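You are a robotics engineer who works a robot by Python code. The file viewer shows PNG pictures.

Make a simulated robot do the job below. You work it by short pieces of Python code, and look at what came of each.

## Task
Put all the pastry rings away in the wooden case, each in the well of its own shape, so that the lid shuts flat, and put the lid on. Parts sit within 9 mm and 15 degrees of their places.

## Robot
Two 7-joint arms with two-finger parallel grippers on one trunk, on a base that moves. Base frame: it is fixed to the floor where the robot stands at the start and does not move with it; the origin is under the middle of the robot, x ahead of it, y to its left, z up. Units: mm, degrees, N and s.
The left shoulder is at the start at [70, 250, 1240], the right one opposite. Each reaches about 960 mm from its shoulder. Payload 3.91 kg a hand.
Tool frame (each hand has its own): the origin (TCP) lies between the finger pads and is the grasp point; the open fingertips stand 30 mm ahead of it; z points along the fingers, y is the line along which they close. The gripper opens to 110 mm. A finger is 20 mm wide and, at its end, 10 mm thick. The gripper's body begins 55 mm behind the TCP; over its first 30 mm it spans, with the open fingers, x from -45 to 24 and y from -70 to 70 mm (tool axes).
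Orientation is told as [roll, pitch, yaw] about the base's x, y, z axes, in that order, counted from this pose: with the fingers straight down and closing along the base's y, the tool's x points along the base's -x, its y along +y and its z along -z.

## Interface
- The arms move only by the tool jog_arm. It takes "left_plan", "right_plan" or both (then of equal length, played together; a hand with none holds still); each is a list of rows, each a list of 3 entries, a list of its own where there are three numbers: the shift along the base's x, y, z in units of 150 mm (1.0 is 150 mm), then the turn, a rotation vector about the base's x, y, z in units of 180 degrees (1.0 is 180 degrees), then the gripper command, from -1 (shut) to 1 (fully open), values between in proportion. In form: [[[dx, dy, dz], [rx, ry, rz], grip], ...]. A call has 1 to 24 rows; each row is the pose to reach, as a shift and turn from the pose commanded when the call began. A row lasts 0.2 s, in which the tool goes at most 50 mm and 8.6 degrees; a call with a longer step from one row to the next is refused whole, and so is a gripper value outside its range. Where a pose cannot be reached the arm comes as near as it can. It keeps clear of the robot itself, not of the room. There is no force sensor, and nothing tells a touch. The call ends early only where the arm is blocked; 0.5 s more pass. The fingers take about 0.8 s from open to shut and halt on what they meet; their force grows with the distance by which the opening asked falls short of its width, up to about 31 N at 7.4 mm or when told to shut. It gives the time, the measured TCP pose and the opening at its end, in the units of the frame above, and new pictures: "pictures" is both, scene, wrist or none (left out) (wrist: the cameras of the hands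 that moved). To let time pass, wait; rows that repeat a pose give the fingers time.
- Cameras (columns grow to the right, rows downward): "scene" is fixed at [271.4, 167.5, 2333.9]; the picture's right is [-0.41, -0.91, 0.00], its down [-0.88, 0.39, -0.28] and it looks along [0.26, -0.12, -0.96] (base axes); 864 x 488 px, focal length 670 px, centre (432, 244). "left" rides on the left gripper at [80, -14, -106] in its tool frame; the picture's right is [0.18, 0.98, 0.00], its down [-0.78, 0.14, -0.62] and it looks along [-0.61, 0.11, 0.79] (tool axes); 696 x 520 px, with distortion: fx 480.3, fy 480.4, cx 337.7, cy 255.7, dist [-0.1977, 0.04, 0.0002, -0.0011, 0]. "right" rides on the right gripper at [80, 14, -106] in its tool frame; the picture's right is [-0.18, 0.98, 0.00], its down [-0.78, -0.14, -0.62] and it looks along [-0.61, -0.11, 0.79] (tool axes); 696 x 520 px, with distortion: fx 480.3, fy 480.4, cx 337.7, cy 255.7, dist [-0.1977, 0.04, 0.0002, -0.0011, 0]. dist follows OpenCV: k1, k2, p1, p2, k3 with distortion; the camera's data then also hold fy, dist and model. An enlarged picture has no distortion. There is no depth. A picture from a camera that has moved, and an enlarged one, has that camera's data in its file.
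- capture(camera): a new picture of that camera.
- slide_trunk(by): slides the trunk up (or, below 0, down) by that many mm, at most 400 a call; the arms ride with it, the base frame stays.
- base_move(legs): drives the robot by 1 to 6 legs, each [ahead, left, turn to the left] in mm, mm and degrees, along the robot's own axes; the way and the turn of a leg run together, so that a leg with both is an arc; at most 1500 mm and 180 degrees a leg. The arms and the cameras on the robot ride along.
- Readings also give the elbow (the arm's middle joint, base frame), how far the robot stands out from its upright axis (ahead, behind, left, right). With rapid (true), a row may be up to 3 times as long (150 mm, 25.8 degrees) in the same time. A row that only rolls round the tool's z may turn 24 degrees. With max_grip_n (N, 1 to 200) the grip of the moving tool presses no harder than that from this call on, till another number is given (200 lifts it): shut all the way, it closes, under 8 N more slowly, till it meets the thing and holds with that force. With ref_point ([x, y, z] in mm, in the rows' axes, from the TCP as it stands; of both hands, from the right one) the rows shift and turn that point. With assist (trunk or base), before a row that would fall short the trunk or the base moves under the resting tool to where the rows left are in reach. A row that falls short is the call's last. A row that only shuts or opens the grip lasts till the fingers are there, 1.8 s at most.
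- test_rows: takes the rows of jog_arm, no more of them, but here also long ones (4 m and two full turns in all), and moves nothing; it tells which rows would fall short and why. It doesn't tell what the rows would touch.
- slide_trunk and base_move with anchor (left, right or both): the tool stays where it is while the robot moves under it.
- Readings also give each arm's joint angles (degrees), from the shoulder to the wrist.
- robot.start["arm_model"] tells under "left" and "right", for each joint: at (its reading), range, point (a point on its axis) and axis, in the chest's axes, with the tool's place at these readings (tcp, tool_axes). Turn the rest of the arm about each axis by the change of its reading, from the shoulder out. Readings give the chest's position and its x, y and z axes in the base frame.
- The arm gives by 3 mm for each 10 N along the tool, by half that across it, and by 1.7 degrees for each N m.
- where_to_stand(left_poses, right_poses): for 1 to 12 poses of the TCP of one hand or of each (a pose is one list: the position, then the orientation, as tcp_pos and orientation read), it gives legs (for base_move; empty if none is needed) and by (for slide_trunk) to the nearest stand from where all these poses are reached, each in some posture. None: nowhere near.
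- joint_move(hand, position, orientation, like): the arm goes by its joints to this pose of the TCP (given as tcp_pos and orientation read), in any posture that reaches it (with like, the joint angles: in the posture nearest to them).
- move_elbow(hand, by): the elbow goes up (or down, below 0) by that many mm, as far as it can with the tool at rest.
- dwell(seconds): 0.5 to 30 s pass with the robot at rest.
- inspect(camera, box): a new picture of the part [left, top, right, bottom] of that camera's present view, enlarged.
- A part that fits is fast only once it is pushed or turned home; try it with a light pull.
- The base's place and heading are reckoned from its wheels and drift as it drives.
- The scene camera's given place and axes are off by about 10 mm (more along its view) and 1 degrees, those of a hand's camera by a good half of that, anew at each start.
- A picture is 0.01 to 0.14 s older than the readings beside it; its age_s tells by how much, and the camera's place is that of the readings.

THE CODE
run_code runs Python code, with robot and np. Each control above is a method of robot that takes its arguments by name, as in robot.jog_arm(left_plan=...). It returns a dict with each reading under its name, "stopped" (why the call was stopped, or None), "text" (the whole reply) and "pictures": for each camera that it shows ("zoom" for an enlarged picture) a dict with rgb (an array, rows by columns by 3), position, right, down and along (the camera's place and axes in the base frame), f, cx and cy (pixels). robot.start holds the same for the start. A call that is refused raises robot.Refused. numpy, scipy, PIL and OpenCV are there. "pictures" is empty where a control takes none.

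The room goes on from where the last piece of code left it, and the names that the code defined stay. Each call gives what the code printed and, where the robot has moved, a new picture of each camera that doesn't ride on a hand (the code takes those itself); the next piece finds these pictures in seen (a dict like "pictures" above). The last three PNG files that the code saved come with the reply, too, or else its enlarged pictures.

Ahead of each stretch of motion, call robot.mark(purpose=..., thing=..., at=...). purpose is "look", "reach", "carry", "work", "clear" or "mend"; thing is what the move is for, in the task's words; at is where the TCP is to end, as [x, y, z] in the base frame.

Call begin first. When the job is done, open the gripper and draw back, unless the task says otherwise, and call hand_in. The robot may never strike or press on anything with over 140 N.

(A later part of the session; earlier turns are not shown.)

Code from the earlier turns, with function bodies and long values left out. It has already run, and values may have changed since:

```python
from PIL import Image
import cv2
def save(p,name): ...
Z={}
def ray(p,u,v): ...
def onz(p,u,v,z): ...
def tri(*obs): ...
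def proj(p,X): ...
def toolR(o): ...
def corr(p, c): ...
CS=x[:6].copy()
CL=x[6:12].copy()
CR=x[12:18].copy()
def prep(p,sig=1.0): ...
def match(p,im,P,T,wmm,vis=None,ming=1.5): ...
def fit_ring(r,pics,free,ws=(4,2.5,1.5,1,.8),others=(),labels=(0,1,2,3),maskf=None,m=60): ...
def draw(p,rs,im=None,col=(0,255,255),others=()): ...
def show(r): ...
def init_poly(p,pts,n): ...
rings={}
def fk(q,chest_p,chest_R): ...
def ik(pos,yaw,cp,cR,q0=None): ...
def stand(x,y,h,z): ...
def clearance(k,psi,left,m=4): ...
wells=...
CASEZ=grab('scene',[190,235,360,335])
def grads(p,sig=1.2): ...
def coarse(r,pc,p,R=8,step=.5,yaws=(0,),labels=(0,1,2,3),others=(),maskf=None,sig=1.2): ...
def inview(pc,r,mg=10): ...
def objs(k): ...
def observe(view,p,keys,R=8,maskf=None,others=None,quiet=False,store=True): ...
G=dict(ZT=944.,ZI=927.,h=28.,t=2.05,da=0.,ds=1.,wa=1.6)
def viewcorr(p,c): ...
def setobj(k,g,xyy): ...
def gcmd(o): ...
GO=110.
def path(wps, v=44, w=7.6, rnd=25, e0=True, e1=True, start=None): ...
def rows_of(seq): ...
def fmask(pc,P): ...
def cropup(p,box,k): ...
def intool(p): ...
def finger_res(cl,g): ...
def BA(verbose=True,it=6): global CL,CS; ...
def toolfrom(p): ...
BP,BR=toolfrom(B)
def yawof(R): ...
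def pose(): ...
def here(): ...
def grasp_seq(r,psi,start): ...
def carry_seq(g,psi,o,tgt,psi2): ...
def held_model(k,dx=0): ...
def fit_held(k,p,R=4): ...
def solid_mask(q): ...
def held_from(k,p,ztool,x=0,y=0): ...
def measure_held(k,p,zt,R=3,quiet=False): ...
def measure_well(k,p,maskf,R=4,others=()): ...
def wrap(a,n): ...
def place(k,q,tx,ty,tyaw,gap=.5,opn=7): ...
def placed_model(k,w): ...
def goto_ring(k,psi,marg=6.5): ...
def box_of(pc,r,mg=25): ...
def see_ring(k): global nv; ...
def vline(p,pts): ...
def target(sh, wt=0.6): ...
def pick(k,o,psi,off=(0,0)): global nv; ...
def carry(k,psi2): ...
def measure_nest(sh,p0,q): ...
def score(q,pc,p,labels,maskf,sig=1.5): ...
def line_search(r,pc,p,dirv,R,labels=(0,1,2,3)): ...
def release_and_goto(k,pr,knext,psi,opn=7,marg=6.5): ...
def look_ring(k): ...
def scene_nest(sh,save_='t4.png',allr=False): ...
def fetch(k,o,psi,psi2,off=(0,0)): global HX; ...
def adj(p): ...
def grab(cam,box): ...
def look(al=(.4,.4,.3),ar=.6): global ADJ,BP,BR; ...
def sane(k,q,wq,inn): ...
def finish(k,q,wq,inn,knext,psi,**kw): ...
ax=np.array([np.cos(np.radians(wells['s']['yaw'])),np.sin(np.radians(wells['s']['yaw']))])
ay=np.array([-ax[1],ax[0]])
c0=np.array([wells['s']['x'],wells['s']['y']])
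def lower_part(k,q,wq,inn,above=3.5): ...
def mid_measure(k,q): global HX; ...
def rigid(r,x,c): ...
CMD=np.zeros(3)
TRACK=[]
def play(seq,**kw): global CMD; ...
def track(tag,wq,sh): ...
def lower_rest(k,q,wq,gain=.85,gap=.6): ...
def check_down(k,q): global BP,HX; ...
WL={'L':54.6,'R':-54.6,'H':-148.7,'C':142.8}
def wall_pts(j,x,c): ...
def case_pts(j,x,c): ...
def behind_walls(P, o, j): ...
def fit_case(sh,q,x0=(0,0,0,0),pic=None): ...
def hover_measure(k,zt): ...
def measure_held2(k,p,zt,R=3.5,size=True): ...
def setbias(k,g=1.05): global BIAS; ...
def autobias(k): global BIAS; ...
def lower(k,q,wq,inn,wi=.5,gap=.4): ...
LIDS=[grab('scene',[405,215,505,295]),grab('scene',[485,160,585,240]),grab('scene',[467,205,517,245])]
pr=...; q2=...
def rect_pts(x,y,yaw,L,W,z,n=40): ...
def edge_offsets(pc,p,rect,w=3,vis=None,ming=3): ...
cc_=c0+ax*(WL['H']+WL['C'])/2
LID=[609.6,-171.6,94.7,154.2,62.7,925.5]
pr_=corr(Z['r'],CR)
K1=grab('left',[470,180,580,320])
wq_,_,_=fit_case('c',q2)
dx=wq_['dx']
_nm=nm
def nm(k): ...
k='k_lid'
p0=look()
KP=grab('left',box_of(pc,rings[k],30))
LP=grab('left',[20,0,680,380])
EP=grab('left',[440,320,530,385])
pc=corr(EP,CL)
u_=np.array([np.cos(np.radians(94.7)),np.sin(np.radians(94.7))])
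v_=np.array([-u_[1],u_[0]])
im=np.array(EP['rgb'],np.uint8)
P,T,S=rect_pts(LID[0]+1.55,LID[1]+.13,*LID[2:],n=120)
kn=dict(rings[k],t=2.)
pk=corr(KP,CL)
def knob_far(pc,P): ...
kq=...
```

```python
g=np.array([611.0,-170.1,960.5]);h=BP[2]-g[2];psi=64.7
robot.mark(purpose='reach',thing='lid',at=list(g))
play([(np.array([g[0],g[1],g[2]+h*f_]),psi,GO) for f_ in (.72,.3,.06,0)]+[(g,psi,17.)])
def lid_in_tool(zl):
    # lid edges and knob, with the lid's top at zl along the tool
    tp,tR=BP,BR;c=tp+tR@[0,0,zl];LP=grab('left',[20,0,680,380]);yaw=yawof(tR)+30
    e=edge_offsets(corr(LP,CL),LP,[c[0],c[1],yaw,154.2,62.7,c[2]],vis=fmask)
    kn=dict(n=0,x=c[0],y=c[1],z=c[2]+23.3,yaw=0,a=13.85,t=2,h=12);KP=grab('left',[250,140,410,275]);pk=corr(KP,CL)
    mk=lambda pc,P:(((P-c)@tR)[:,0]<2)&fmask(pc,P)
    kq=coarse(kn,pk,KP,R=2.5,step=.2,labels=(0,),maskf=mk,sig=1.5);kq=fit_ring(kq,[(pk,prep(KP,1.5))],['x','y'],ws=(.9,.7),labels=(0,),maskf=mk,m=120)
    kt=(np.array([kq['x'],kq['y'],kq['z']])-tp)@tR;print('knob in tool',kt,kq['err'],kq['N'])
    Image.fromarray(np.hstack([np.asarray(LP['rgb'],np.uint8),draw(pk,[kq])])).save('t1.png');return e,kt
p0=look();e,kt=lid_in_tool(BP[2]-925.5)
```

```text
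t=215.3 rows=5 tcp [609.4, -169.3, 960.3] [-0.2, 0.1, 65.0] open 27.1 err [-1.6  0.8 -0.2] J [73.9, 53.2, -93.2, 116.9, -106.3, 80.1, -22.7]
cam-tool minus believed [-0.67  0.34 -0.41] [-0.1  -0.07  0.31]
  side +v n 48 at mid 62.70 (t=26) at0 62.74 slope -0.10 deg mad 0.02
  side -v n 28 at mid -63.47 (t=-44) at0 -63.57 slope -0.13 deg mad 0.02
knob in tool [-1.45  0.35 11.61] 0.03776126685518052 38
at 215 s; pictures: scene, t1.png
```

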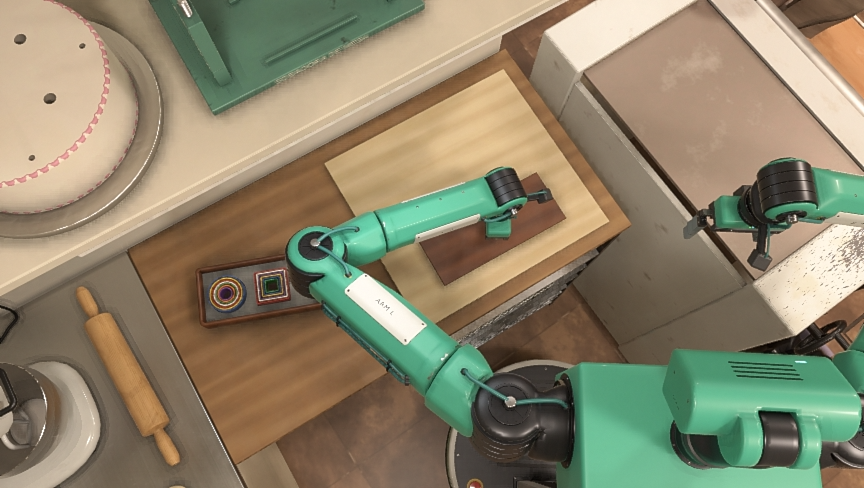

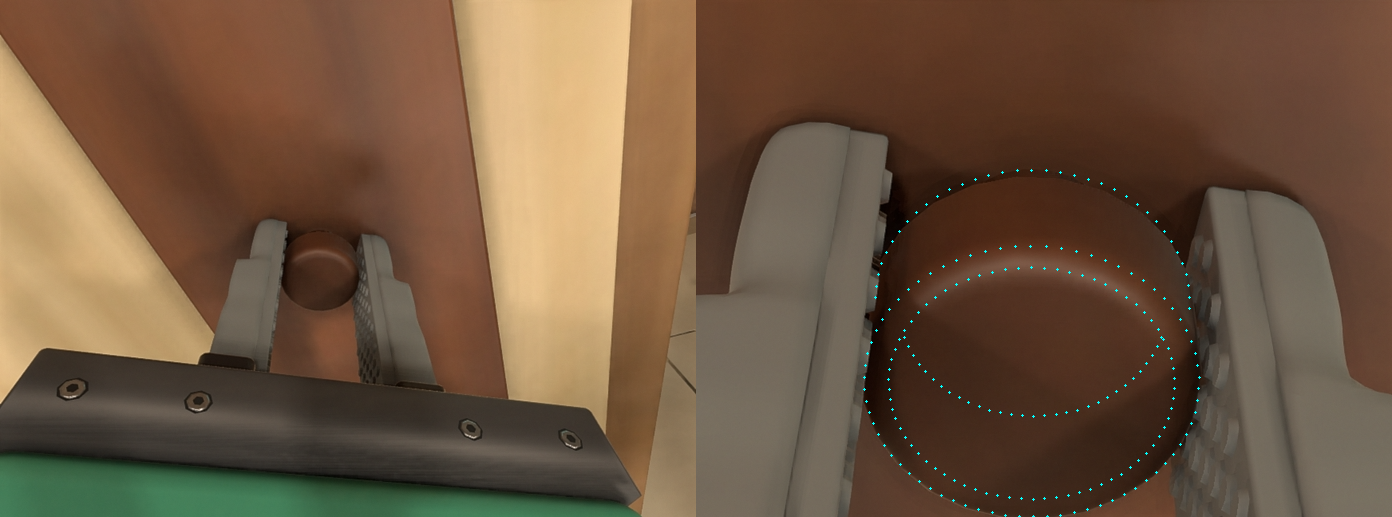

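```python
for z in (945,915):
    print('z',z);_=edge_offsets(corr(CASEZ,CS),CASEZ,[cc_[0],cc_[1],wells['s']['yaw'],153.9,62.65,z],w=3,ming=2)
print('inner');_=edge_offsets(corr(CASEZ,CS),CASEZ,[cc_[0],cc_[1],wells['s']['yaw'],145.9,54.65,G['ZI']],w=2,ming=3)
OFFS=np.array([t[1] for t in TRACK]);print(OFFS.mean(0),OFFS.std(0),'believed',BP-CMD)
```

```text
z 945
  side +v n 80 at mid 59.69 (t=0) at0 59.69 slope 0.06 deg mad 0.07
  side -v n 80 at mid -62.75 (t=0) at0 -62.75 slope 0.00 deg mad 0.05
  side +u n 40 at mid 153.21 (t=0) at0 153.21 slope -0.04 deg mad 0.13
  side -u n 40 at mid -154.51 (t=0) at0 -154.51 slope 0.02 deg mad 0.02
z 915
  side +v n 80 at mid 63.16 (t=-0) at0 63.16 slope -0.01 deg mad 0.03
  side -v n 52 at mid -60.64 (t=19) at0 -60.45 slope -0.54 deg mad 0.54
  side +u n 29 at mid 153.65 (t=-7) at0 153.66 slope -0.10 deg mad 0.89
  side -u n 40 at mid -152.56 (t=-0) at0 -152.56 slope 0.02 deg mad 0.02
inner
  side +v n 80 at mid 55.51 (t=-0) at0 55.51 slope 0.06 deg mad 0.04
  side -v n 80 at mid -54.59 (t=-0) at0 -54.59 slope -0.01 deg mad 0.01
  side +u n 40 at mid 145.97 (t=-0) at0 145.97 slope -0.03 deg mad 0.04
  side -u n 40 at mid -146.82 (t=0) at0 -146.82 slope -0.02 deg mad 0.01
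[685.74 307.95 973.86] [0.47 0.38 0.64] believed [685.44 308.26 974.23]
at 215 s; pictures: none, as the robot has not moved
```

```python
BP=CMD+np.array([685.6,307.9,973.9]);CC=cc_-0.4*ax
psi2=wells['s']['yaw']-29.89;t=np.r_[CC,1002.]-toolR([0,0,psi2])@np.array([-1.0,.3,0]);y0=yawof(BR);up=BP+[0,0,10]
robot.mark(purpose='carry',thing='lid',at=[float(t[0]),float(t[1]),989.5])
seq=[(up,y0,GO)]+path([([BP[0],BP[1],1030],y0,GO,26),([t[0],t[1],1030],psi2,GO),(t,psi2,GO,16)],start=(up,y0,GO),rnd=24,v=40,e0=False)
print(len(seq),robot.test_rows(left_plan=rows_of(seq))['text']);play(seq)
b0=BP.copy();p0=look();e,kt=lid_in_tool(34.3)
HZ=grab('scene',[190,230,365,335]);save(HZ,'t2.png')
```

```text
18 every row is in reach
t=220.0 rows=18 tcp [682.5, 307.1, 1003.0] [0.4, -0.2, 45.3] open 26.9 err [-0.88  0.88  1.  ] J [78.4, 105.0, -96.7, 100.4, -90.6, 71.9, -112.3]
cam-tool minus believed [-0.38  0.4   0.76] [ 0.33  0.29 -0.14]
  side +v n 48 at mid 62.43 (t=26) at0 62.40 slope 0.07 deg mad 0.08
  side -v n 28 at mid -62.63 (t=-44) at0 -62.78 slope -0.18 deg mad 0.02
knob in tool [-1.23  0.29 11.  ] 0.032258590757773875 33
at 220 s; pictures: scene, t1.png, t2.png
```

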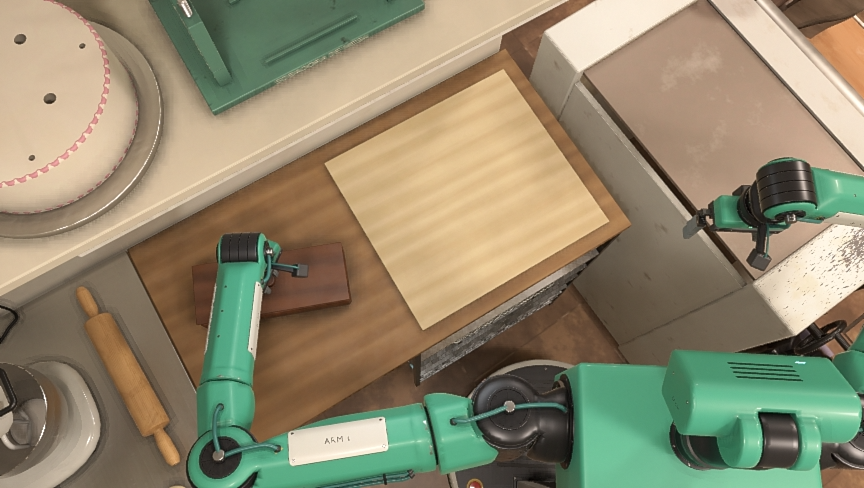

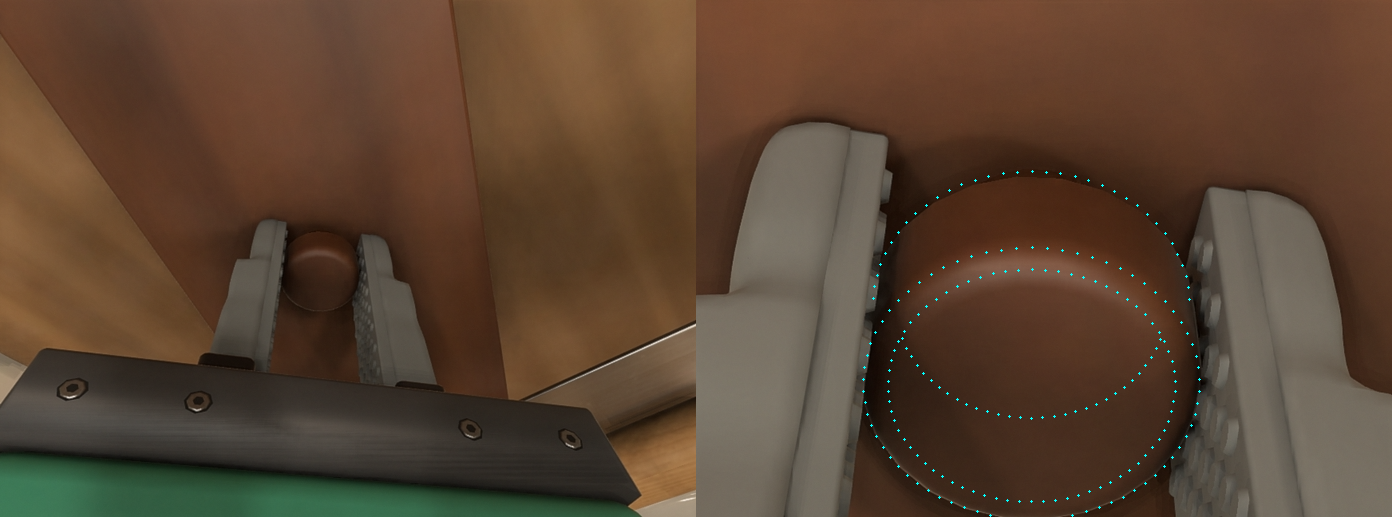

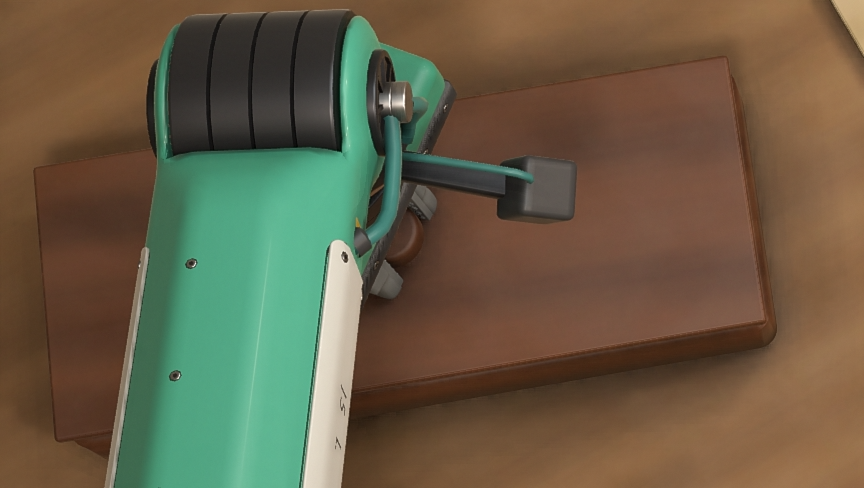

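```python
H1=grab('scene',[290,235,370,315]);H2=grab('scene',[180,255,240,335])
for p in (HZ,H1,H2):
    print('pic');_=edge_offsets(corr(p,CS),p,[CC[0],CC[1],wells['s']['yaw'],154.4,62.7,967.7],w=2,ming=2)
def draw_rect(p,rect,im=None,col=(0,255,255)):
    im=np.array(p['rgb'],np.uint8) if im is None else im
    for a,b in proj(corr(p,CS),rect_pts(*rect)[0]):
        if 0<a<im.shape[1] and 0<b<im.shape[0]: cv2.circle(im,(int(a),int(b)),1,col,-1)
    return im
rc=[CC[0],CC[1],wells['s']['yaw'],154.4,62.7,967.7]
Image.fromarray(np.hstack([draw_rect(H2,rc)[:,200:664],draw_rect(H1,rc)[:,150:714]])).save('t1.png')
```

```text
pic
  side +v n 56 at mid 61.92 (t=-35) at0 61.74 slope -0.29 deg mad 0.05
  side -v n 74 at mid -61.66 (t=-0) at0 -61.66 slope -0.07 deg mad 0.13
  side +u n 40 at mid 154.07 (t=0) at0 154.07 slope -0.28 deg mad 0.05
  side -u n 40 at mid -154.69 (t=0) at0 -154.69 slope -0.24 deg mad 0.04
pic
  side +v n 47 at mid 62.13 (t=-61) at0 61.90 slope -0.22 deg mad 0.07
  side -v n 40 at mid -61.55 (t=-73) at0 -61.87 slope -0.25 deg mad 0.03
  side -u n 40 at mid -154.66 (t=0) at0 -154.66 slope -0.24 deg mad 0.03
pic
  side +v n 20 at mid 61.95 (t=49) at0 61.84 slope 0.13 deg mad 0.11
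  side -v n 25 at mid -62.64 (t=98) at0 -62.51 slope -0.08 deg mad 0.48
  side +u n 40 at mid 154.14 (t=-0) at0 154.14 slope -0.28 deg mad 0.05
at 220 s; pictures: t1.png
```

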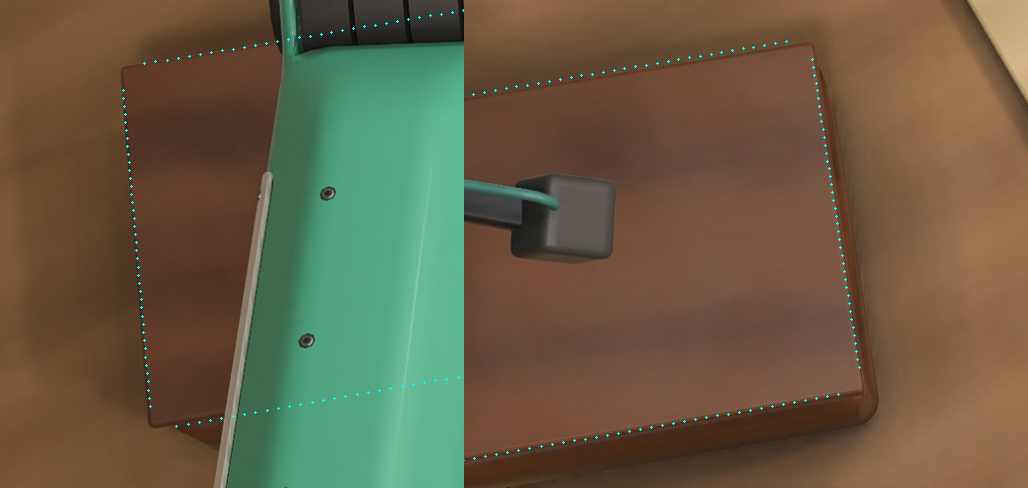

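```python
d=-.4*ay+.2*ax;yw=yawof(BR)+.25;z0=BP[2];zend=986.5
robot.mark(purpose='work',thing='lid',at=[float(BP[0]),float(BP[1]),zend])
b=BP.copy();play([(np.array([b[0]+d[0],b[1]+d[1],z0+(zend-z0)*f_]),yw,GO) for f_ in (.15,.4,.65,.88,1.)])
p0=look(al=(0,0,0));e,kt=lid_in_tool(34.3)
H1=grab('scene',[290,235,370,315]);H2=grab('scene',[180,255,240,335]);rc=[CC[0],CC[1],wells['s']['yaw'],154.4,62.7,954.5]
for p in (H1,H2):
    print('pic');_=edge_offsets(corr(p,CS),p,rc,w=2,ming=2)
Image.fromarray(np.hstack([H2['rgb'][:,200:664],H1['rgb'][:,150:714]]).astype(np.uint8)).save('t2.png')
```

```text
t=221.1 rows=5 tcp [682.5, 306.6, 988.1] [0.0, -0.2, 45.3] open 27.0 err [-1.07  0.03  1.6 ] J [77.5, 104.4, -98.2, 99.7, -90.6, 69.1, -112.4]
cam-tool minus believed [-0.38 -0.56  1.78] [ 0.09 -0.22 -0.26]
  side +v n 48 at mid 62.50 (t=26) at0 62.57 slope -0.16 deg mad 0.12
  side -v n 28 at mid -62.89 (t=-44) at0 -62.89 slope -0.00 deg mad 0.03
knob in tool [-1.26  0.25 11.  ] 0.025689442273030594 33
pic
  side +v n 43 at mid 61.79 (t=-69) at0 61.69 slope -0.08 deg mad 0.04
  side -v n 42 at mid -62.08 (t=-69) at0 -62.17 slope -0.07 deg mad 0.04
  side -u n 40 at mid -155.04 (t=0) at0 -155.04 slope -0.16 deg mad 0.03
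pic
  side +v n 19 at mid 61.46 (t=53) at0 61.66 slope -0.22 deg mad 0.04
  side -v n 27 at mid -63.06 (t=92) at0 -63.08 slope 0.01 deg mad 0.30
  side +u n 40 at mid 154.17 (t=0) at0 154.17 slope -0.17 deg mad 0.09
at 221 s; pictures: scene, t1.png, t2.png
```

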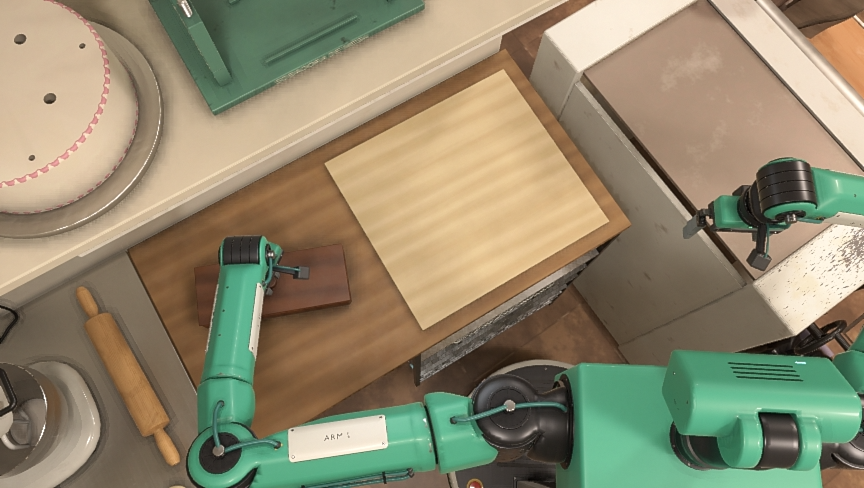

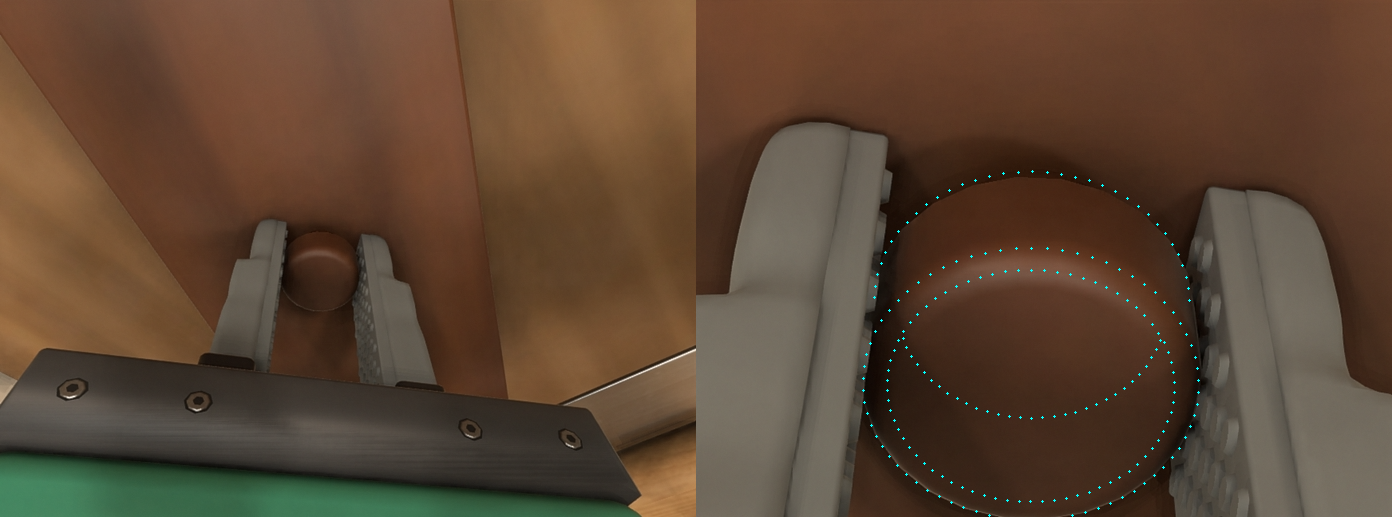

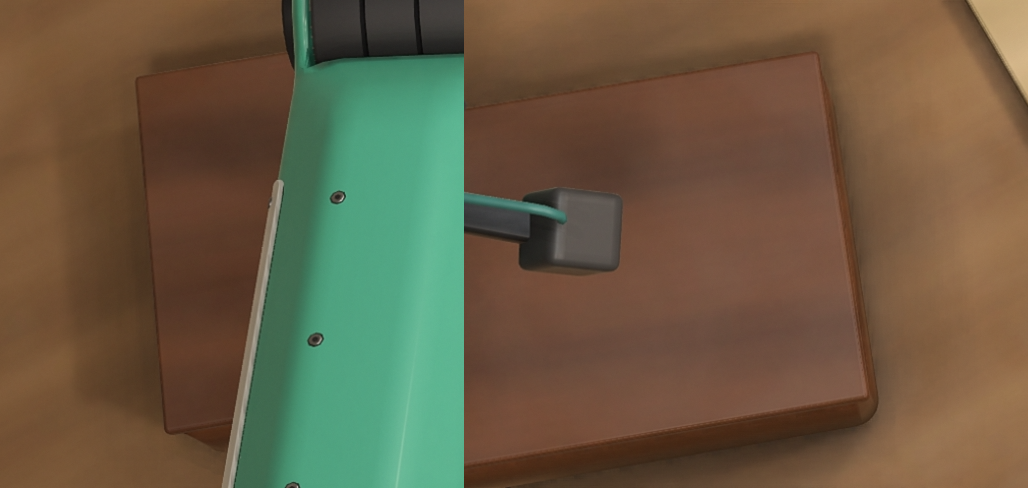

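```python
b=BP.copy();robot.mark(purpose='work',thing='lid',at=[float(b[0]),float(b[1]),float(b[2]-4)])
play([(b-[0,0,2],BR,GO),(b-[0,0,4],BR,GO)])
p0=look(al=(0,0,0),ar=0)
H1=grab('scene',[290,235,370,315]);H2=grab('scene',[180,255,240,335])
for p in (H1,H2):
    print('pic');_=edge_offsets(corr(p,CS),p,rc,w=2,ming=2)
Image.fromarray(np.hstack([H2['rgb'][:,200:664],H1['rgb'][:,150:714]]).astype(np.uint8)).save('t2.png')
```

```text
t=221.7 rows=2 tcp [682.5, 306.6, 988.1] [0.0, -0.3, 45.3] open 27.0 err [-1.07  0.03  5.6 ] J [77.3, 104.2, -98.2, 99.5, -90.5, 69.0, -112.5]
cam-tool minus believed [-0.38 -0.56  5.79] [ 0.09 -0.15 -0.1 ]
pic
  side +v n 43 at mid 61.83 (t=-69) at0 61.73 slope -0.09 deg mad 0.05
  side -v n 41 at mid -62.04 (t=-71) at0 -62.13 slope -0.07 deg mad 0.04
  side -u n 40 at mid -155.06 (t=0) at0 -155.06 slope -0.15 deg mad 0.03
pic
  side +v n 19 at mid 61.49 (t=53) at0 61.69 slope -0.21 deg mad 0.03
  side -v n 30 at mid -63.07 (t=88) at0 -63.22 slope 0.09 deg mad 0.27
  side +u n 40 at mid 154.16 (t=0) at0 154.16 slope -0.17 deg mad 0.08
at 222 s; pictures: scene, t2.png
```

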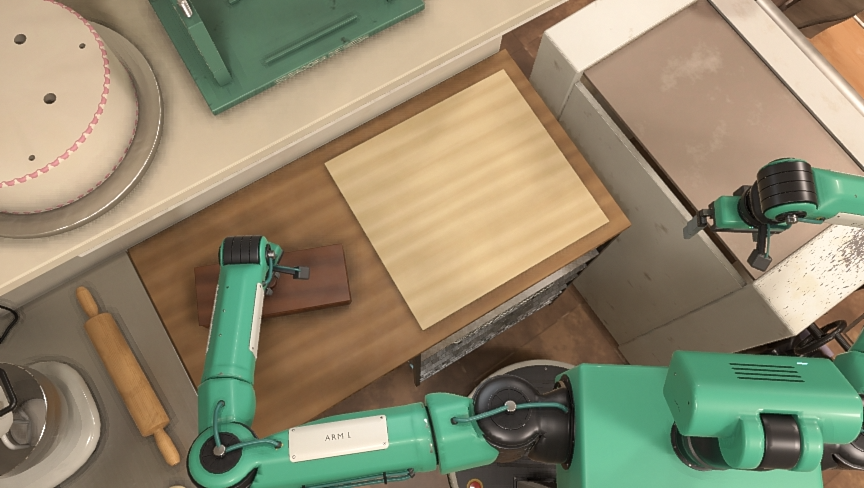

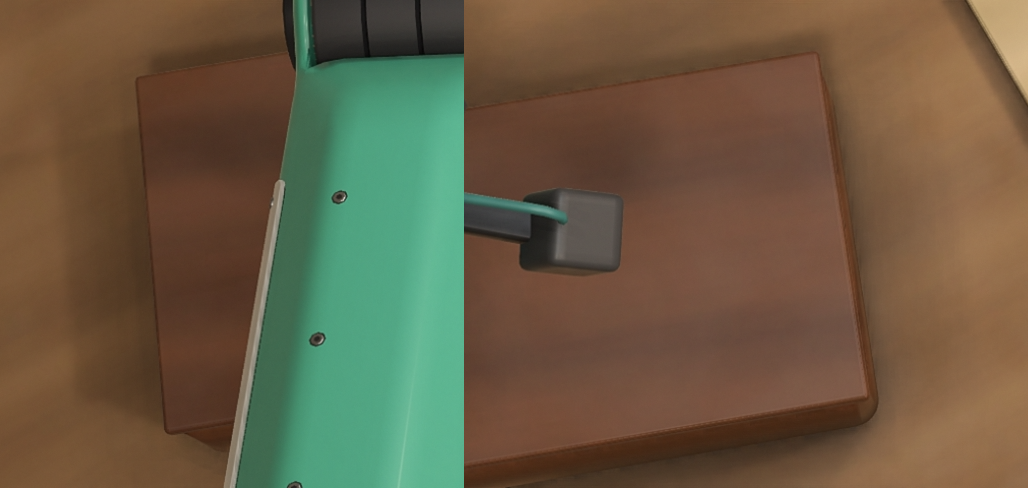

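```python
b=BP+[0,0,4.5];y0=yawof(BR);end=[560.,190.,1075.]
robot.mark(purpose='clear',thing='lid',at=end)
play([(b,BR,GO),(b,BR,50.)])
up=BP+[0,0,14]
seq=[(up,y0,55.)]+path([([BP[0],BP[1],1050],y0,75.,30),(end,y0,110.)],start=(up,y0,55.),rnd=25,v=40,e0=False)
print(robot.test_rows(left_plan=rows_of(seq))['text']);play(seq)
p0=look();save(p0,'t1.png')
FZ=grab('scene',[185,230,365,340]);save(FZ,'t2.png');_=edge_offsets(corr(FZ,CS),FZ,[CC[0],CC[1],wells['s']['yaw'],154.4,62.7,953.6],w=2,ming=2)
```

```text
t=222.4 rows=2 tcp [684.4, 306.8, 987.7] [0.1, -0.2, 45.3] open 49.9 err [0.83 0.23 0.7 ] J [77.3, 104.3, -98.1, 99.6, -90.5, 69.1, -112.4]
every row is in reach
t=224.5 rows=8 tcp [559.2, 189.9, 1074.2] [0.1, -0.3, 45.3] open 109.6 err [-0.8 -0.1 -0.8] J [79.7, 114.9, -88.2, 132.1, -92.3, 81.4, -90.2]
cam-tool minus believed [-0.03 -0.93 -0.93] [ 0.18 -0.07  0.01]
  side +v n 54 at mid 61.33 (t=37) at0 61.43 slope -0.17 deg mad 0.04
  side -v n 80 at mid -61.46 (t=-0) at0 -61.46 slope -0.19 deg mad 0.05
  side +u n 40 at mid 153.46 (t=0) at0 153.46 slope -0.15 deg mad 0.06
  side -u n 31 at mid -154.74 (t=2) at0 -154.75 slope -0.40 deg mad 0.38
at 224 s; pictures: scene, t1.png, t2.png
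```

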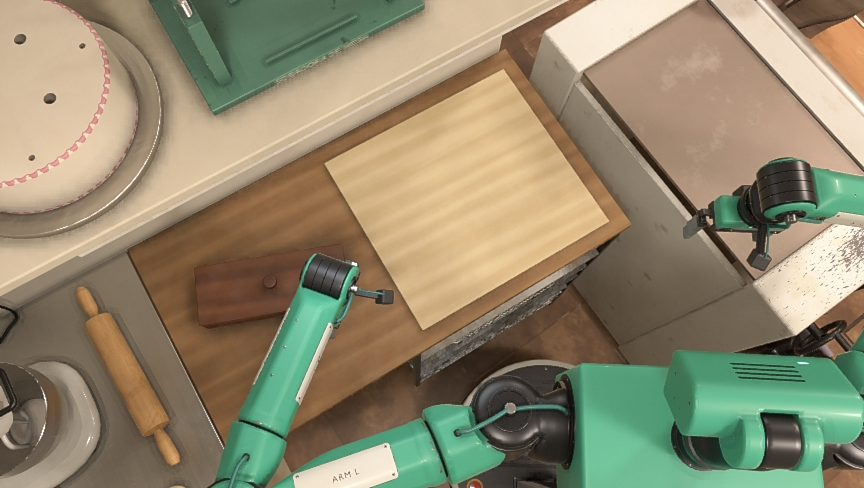

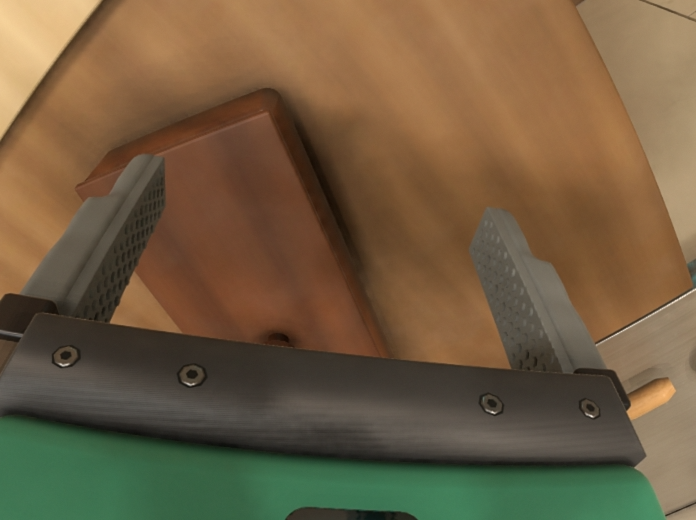

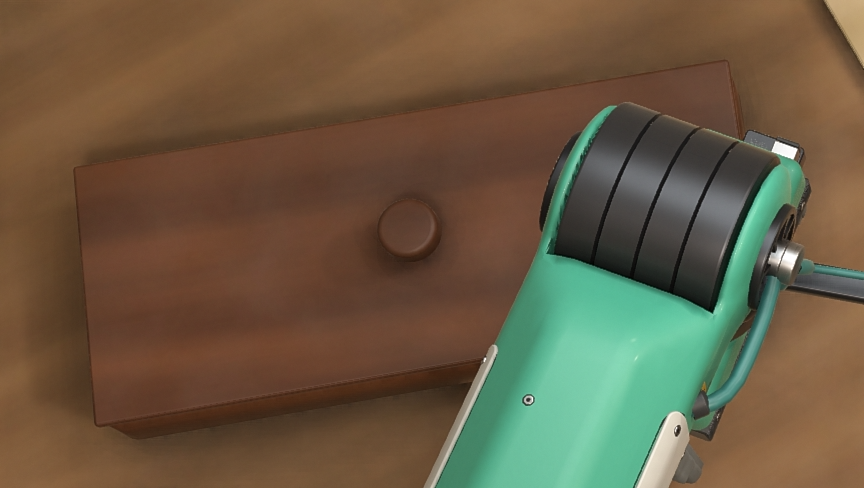

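```python
Q1=grab('left',[190,75,340,190]);Q2=grab('left',[60,120,180,220]);Q3=grab('left',[280,180,420,370])
Image.fromarray(np.hstack([Q1['rgb'],Q2['rgb']]).astype(np.uint8)).save('t1.png')
print('far corner',tri((corr(FZ,CS),728,61),(corr(p0,CL),78,190)))
for z in (953.6,959): print(z,proj(corr(Q1,CL),np.r_[CC-ax*154.4+ay*62.4,z]),proj(corr(Q2,CL),np.r_[CC-ax*154.4-ay*62.4,z])+[696,0])
save(Q3,'t2.png')
```

```text
far corner (array([702.38, 142.59, 956.12]), [1.3, 1.3])
953.6 [[372.29 173.66]] [[816.53 352.73]]
959 [[367.55 191.1 ]] [[795.53 376.04]]
at 224 s; pictures: t1.png, t2.png
```

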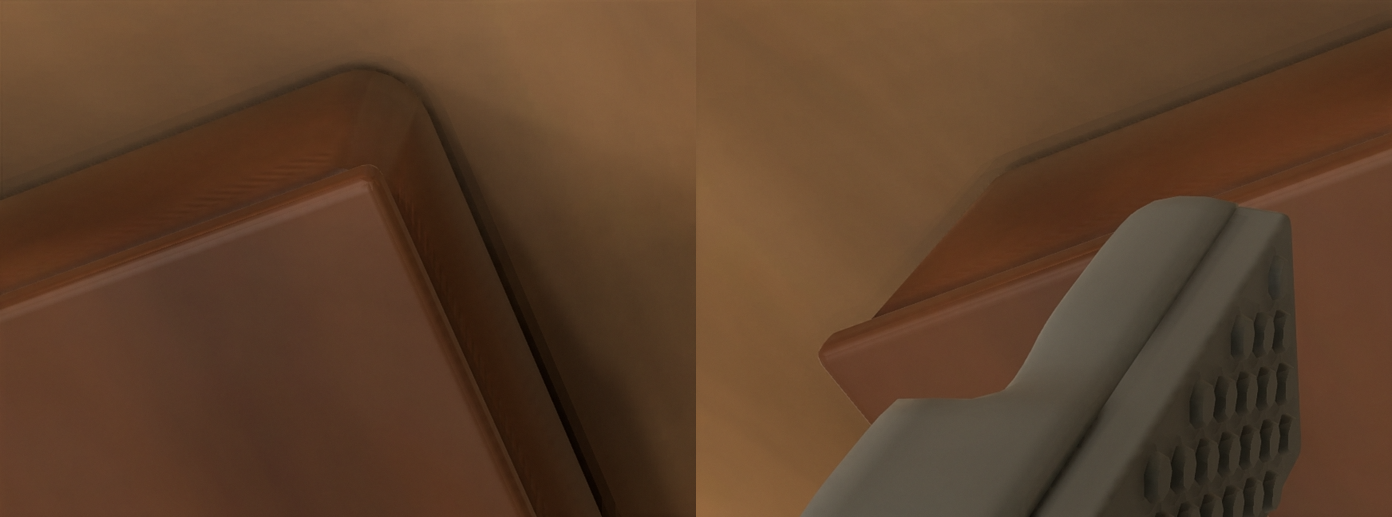

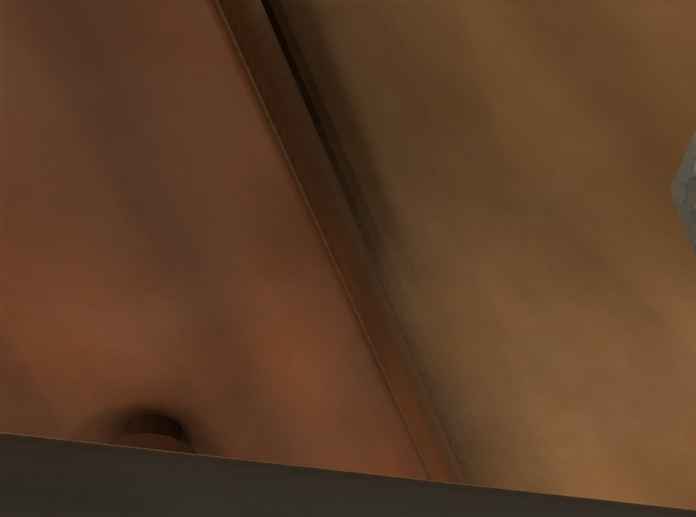

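Request:
hand_in()

```text
Handed in.
```

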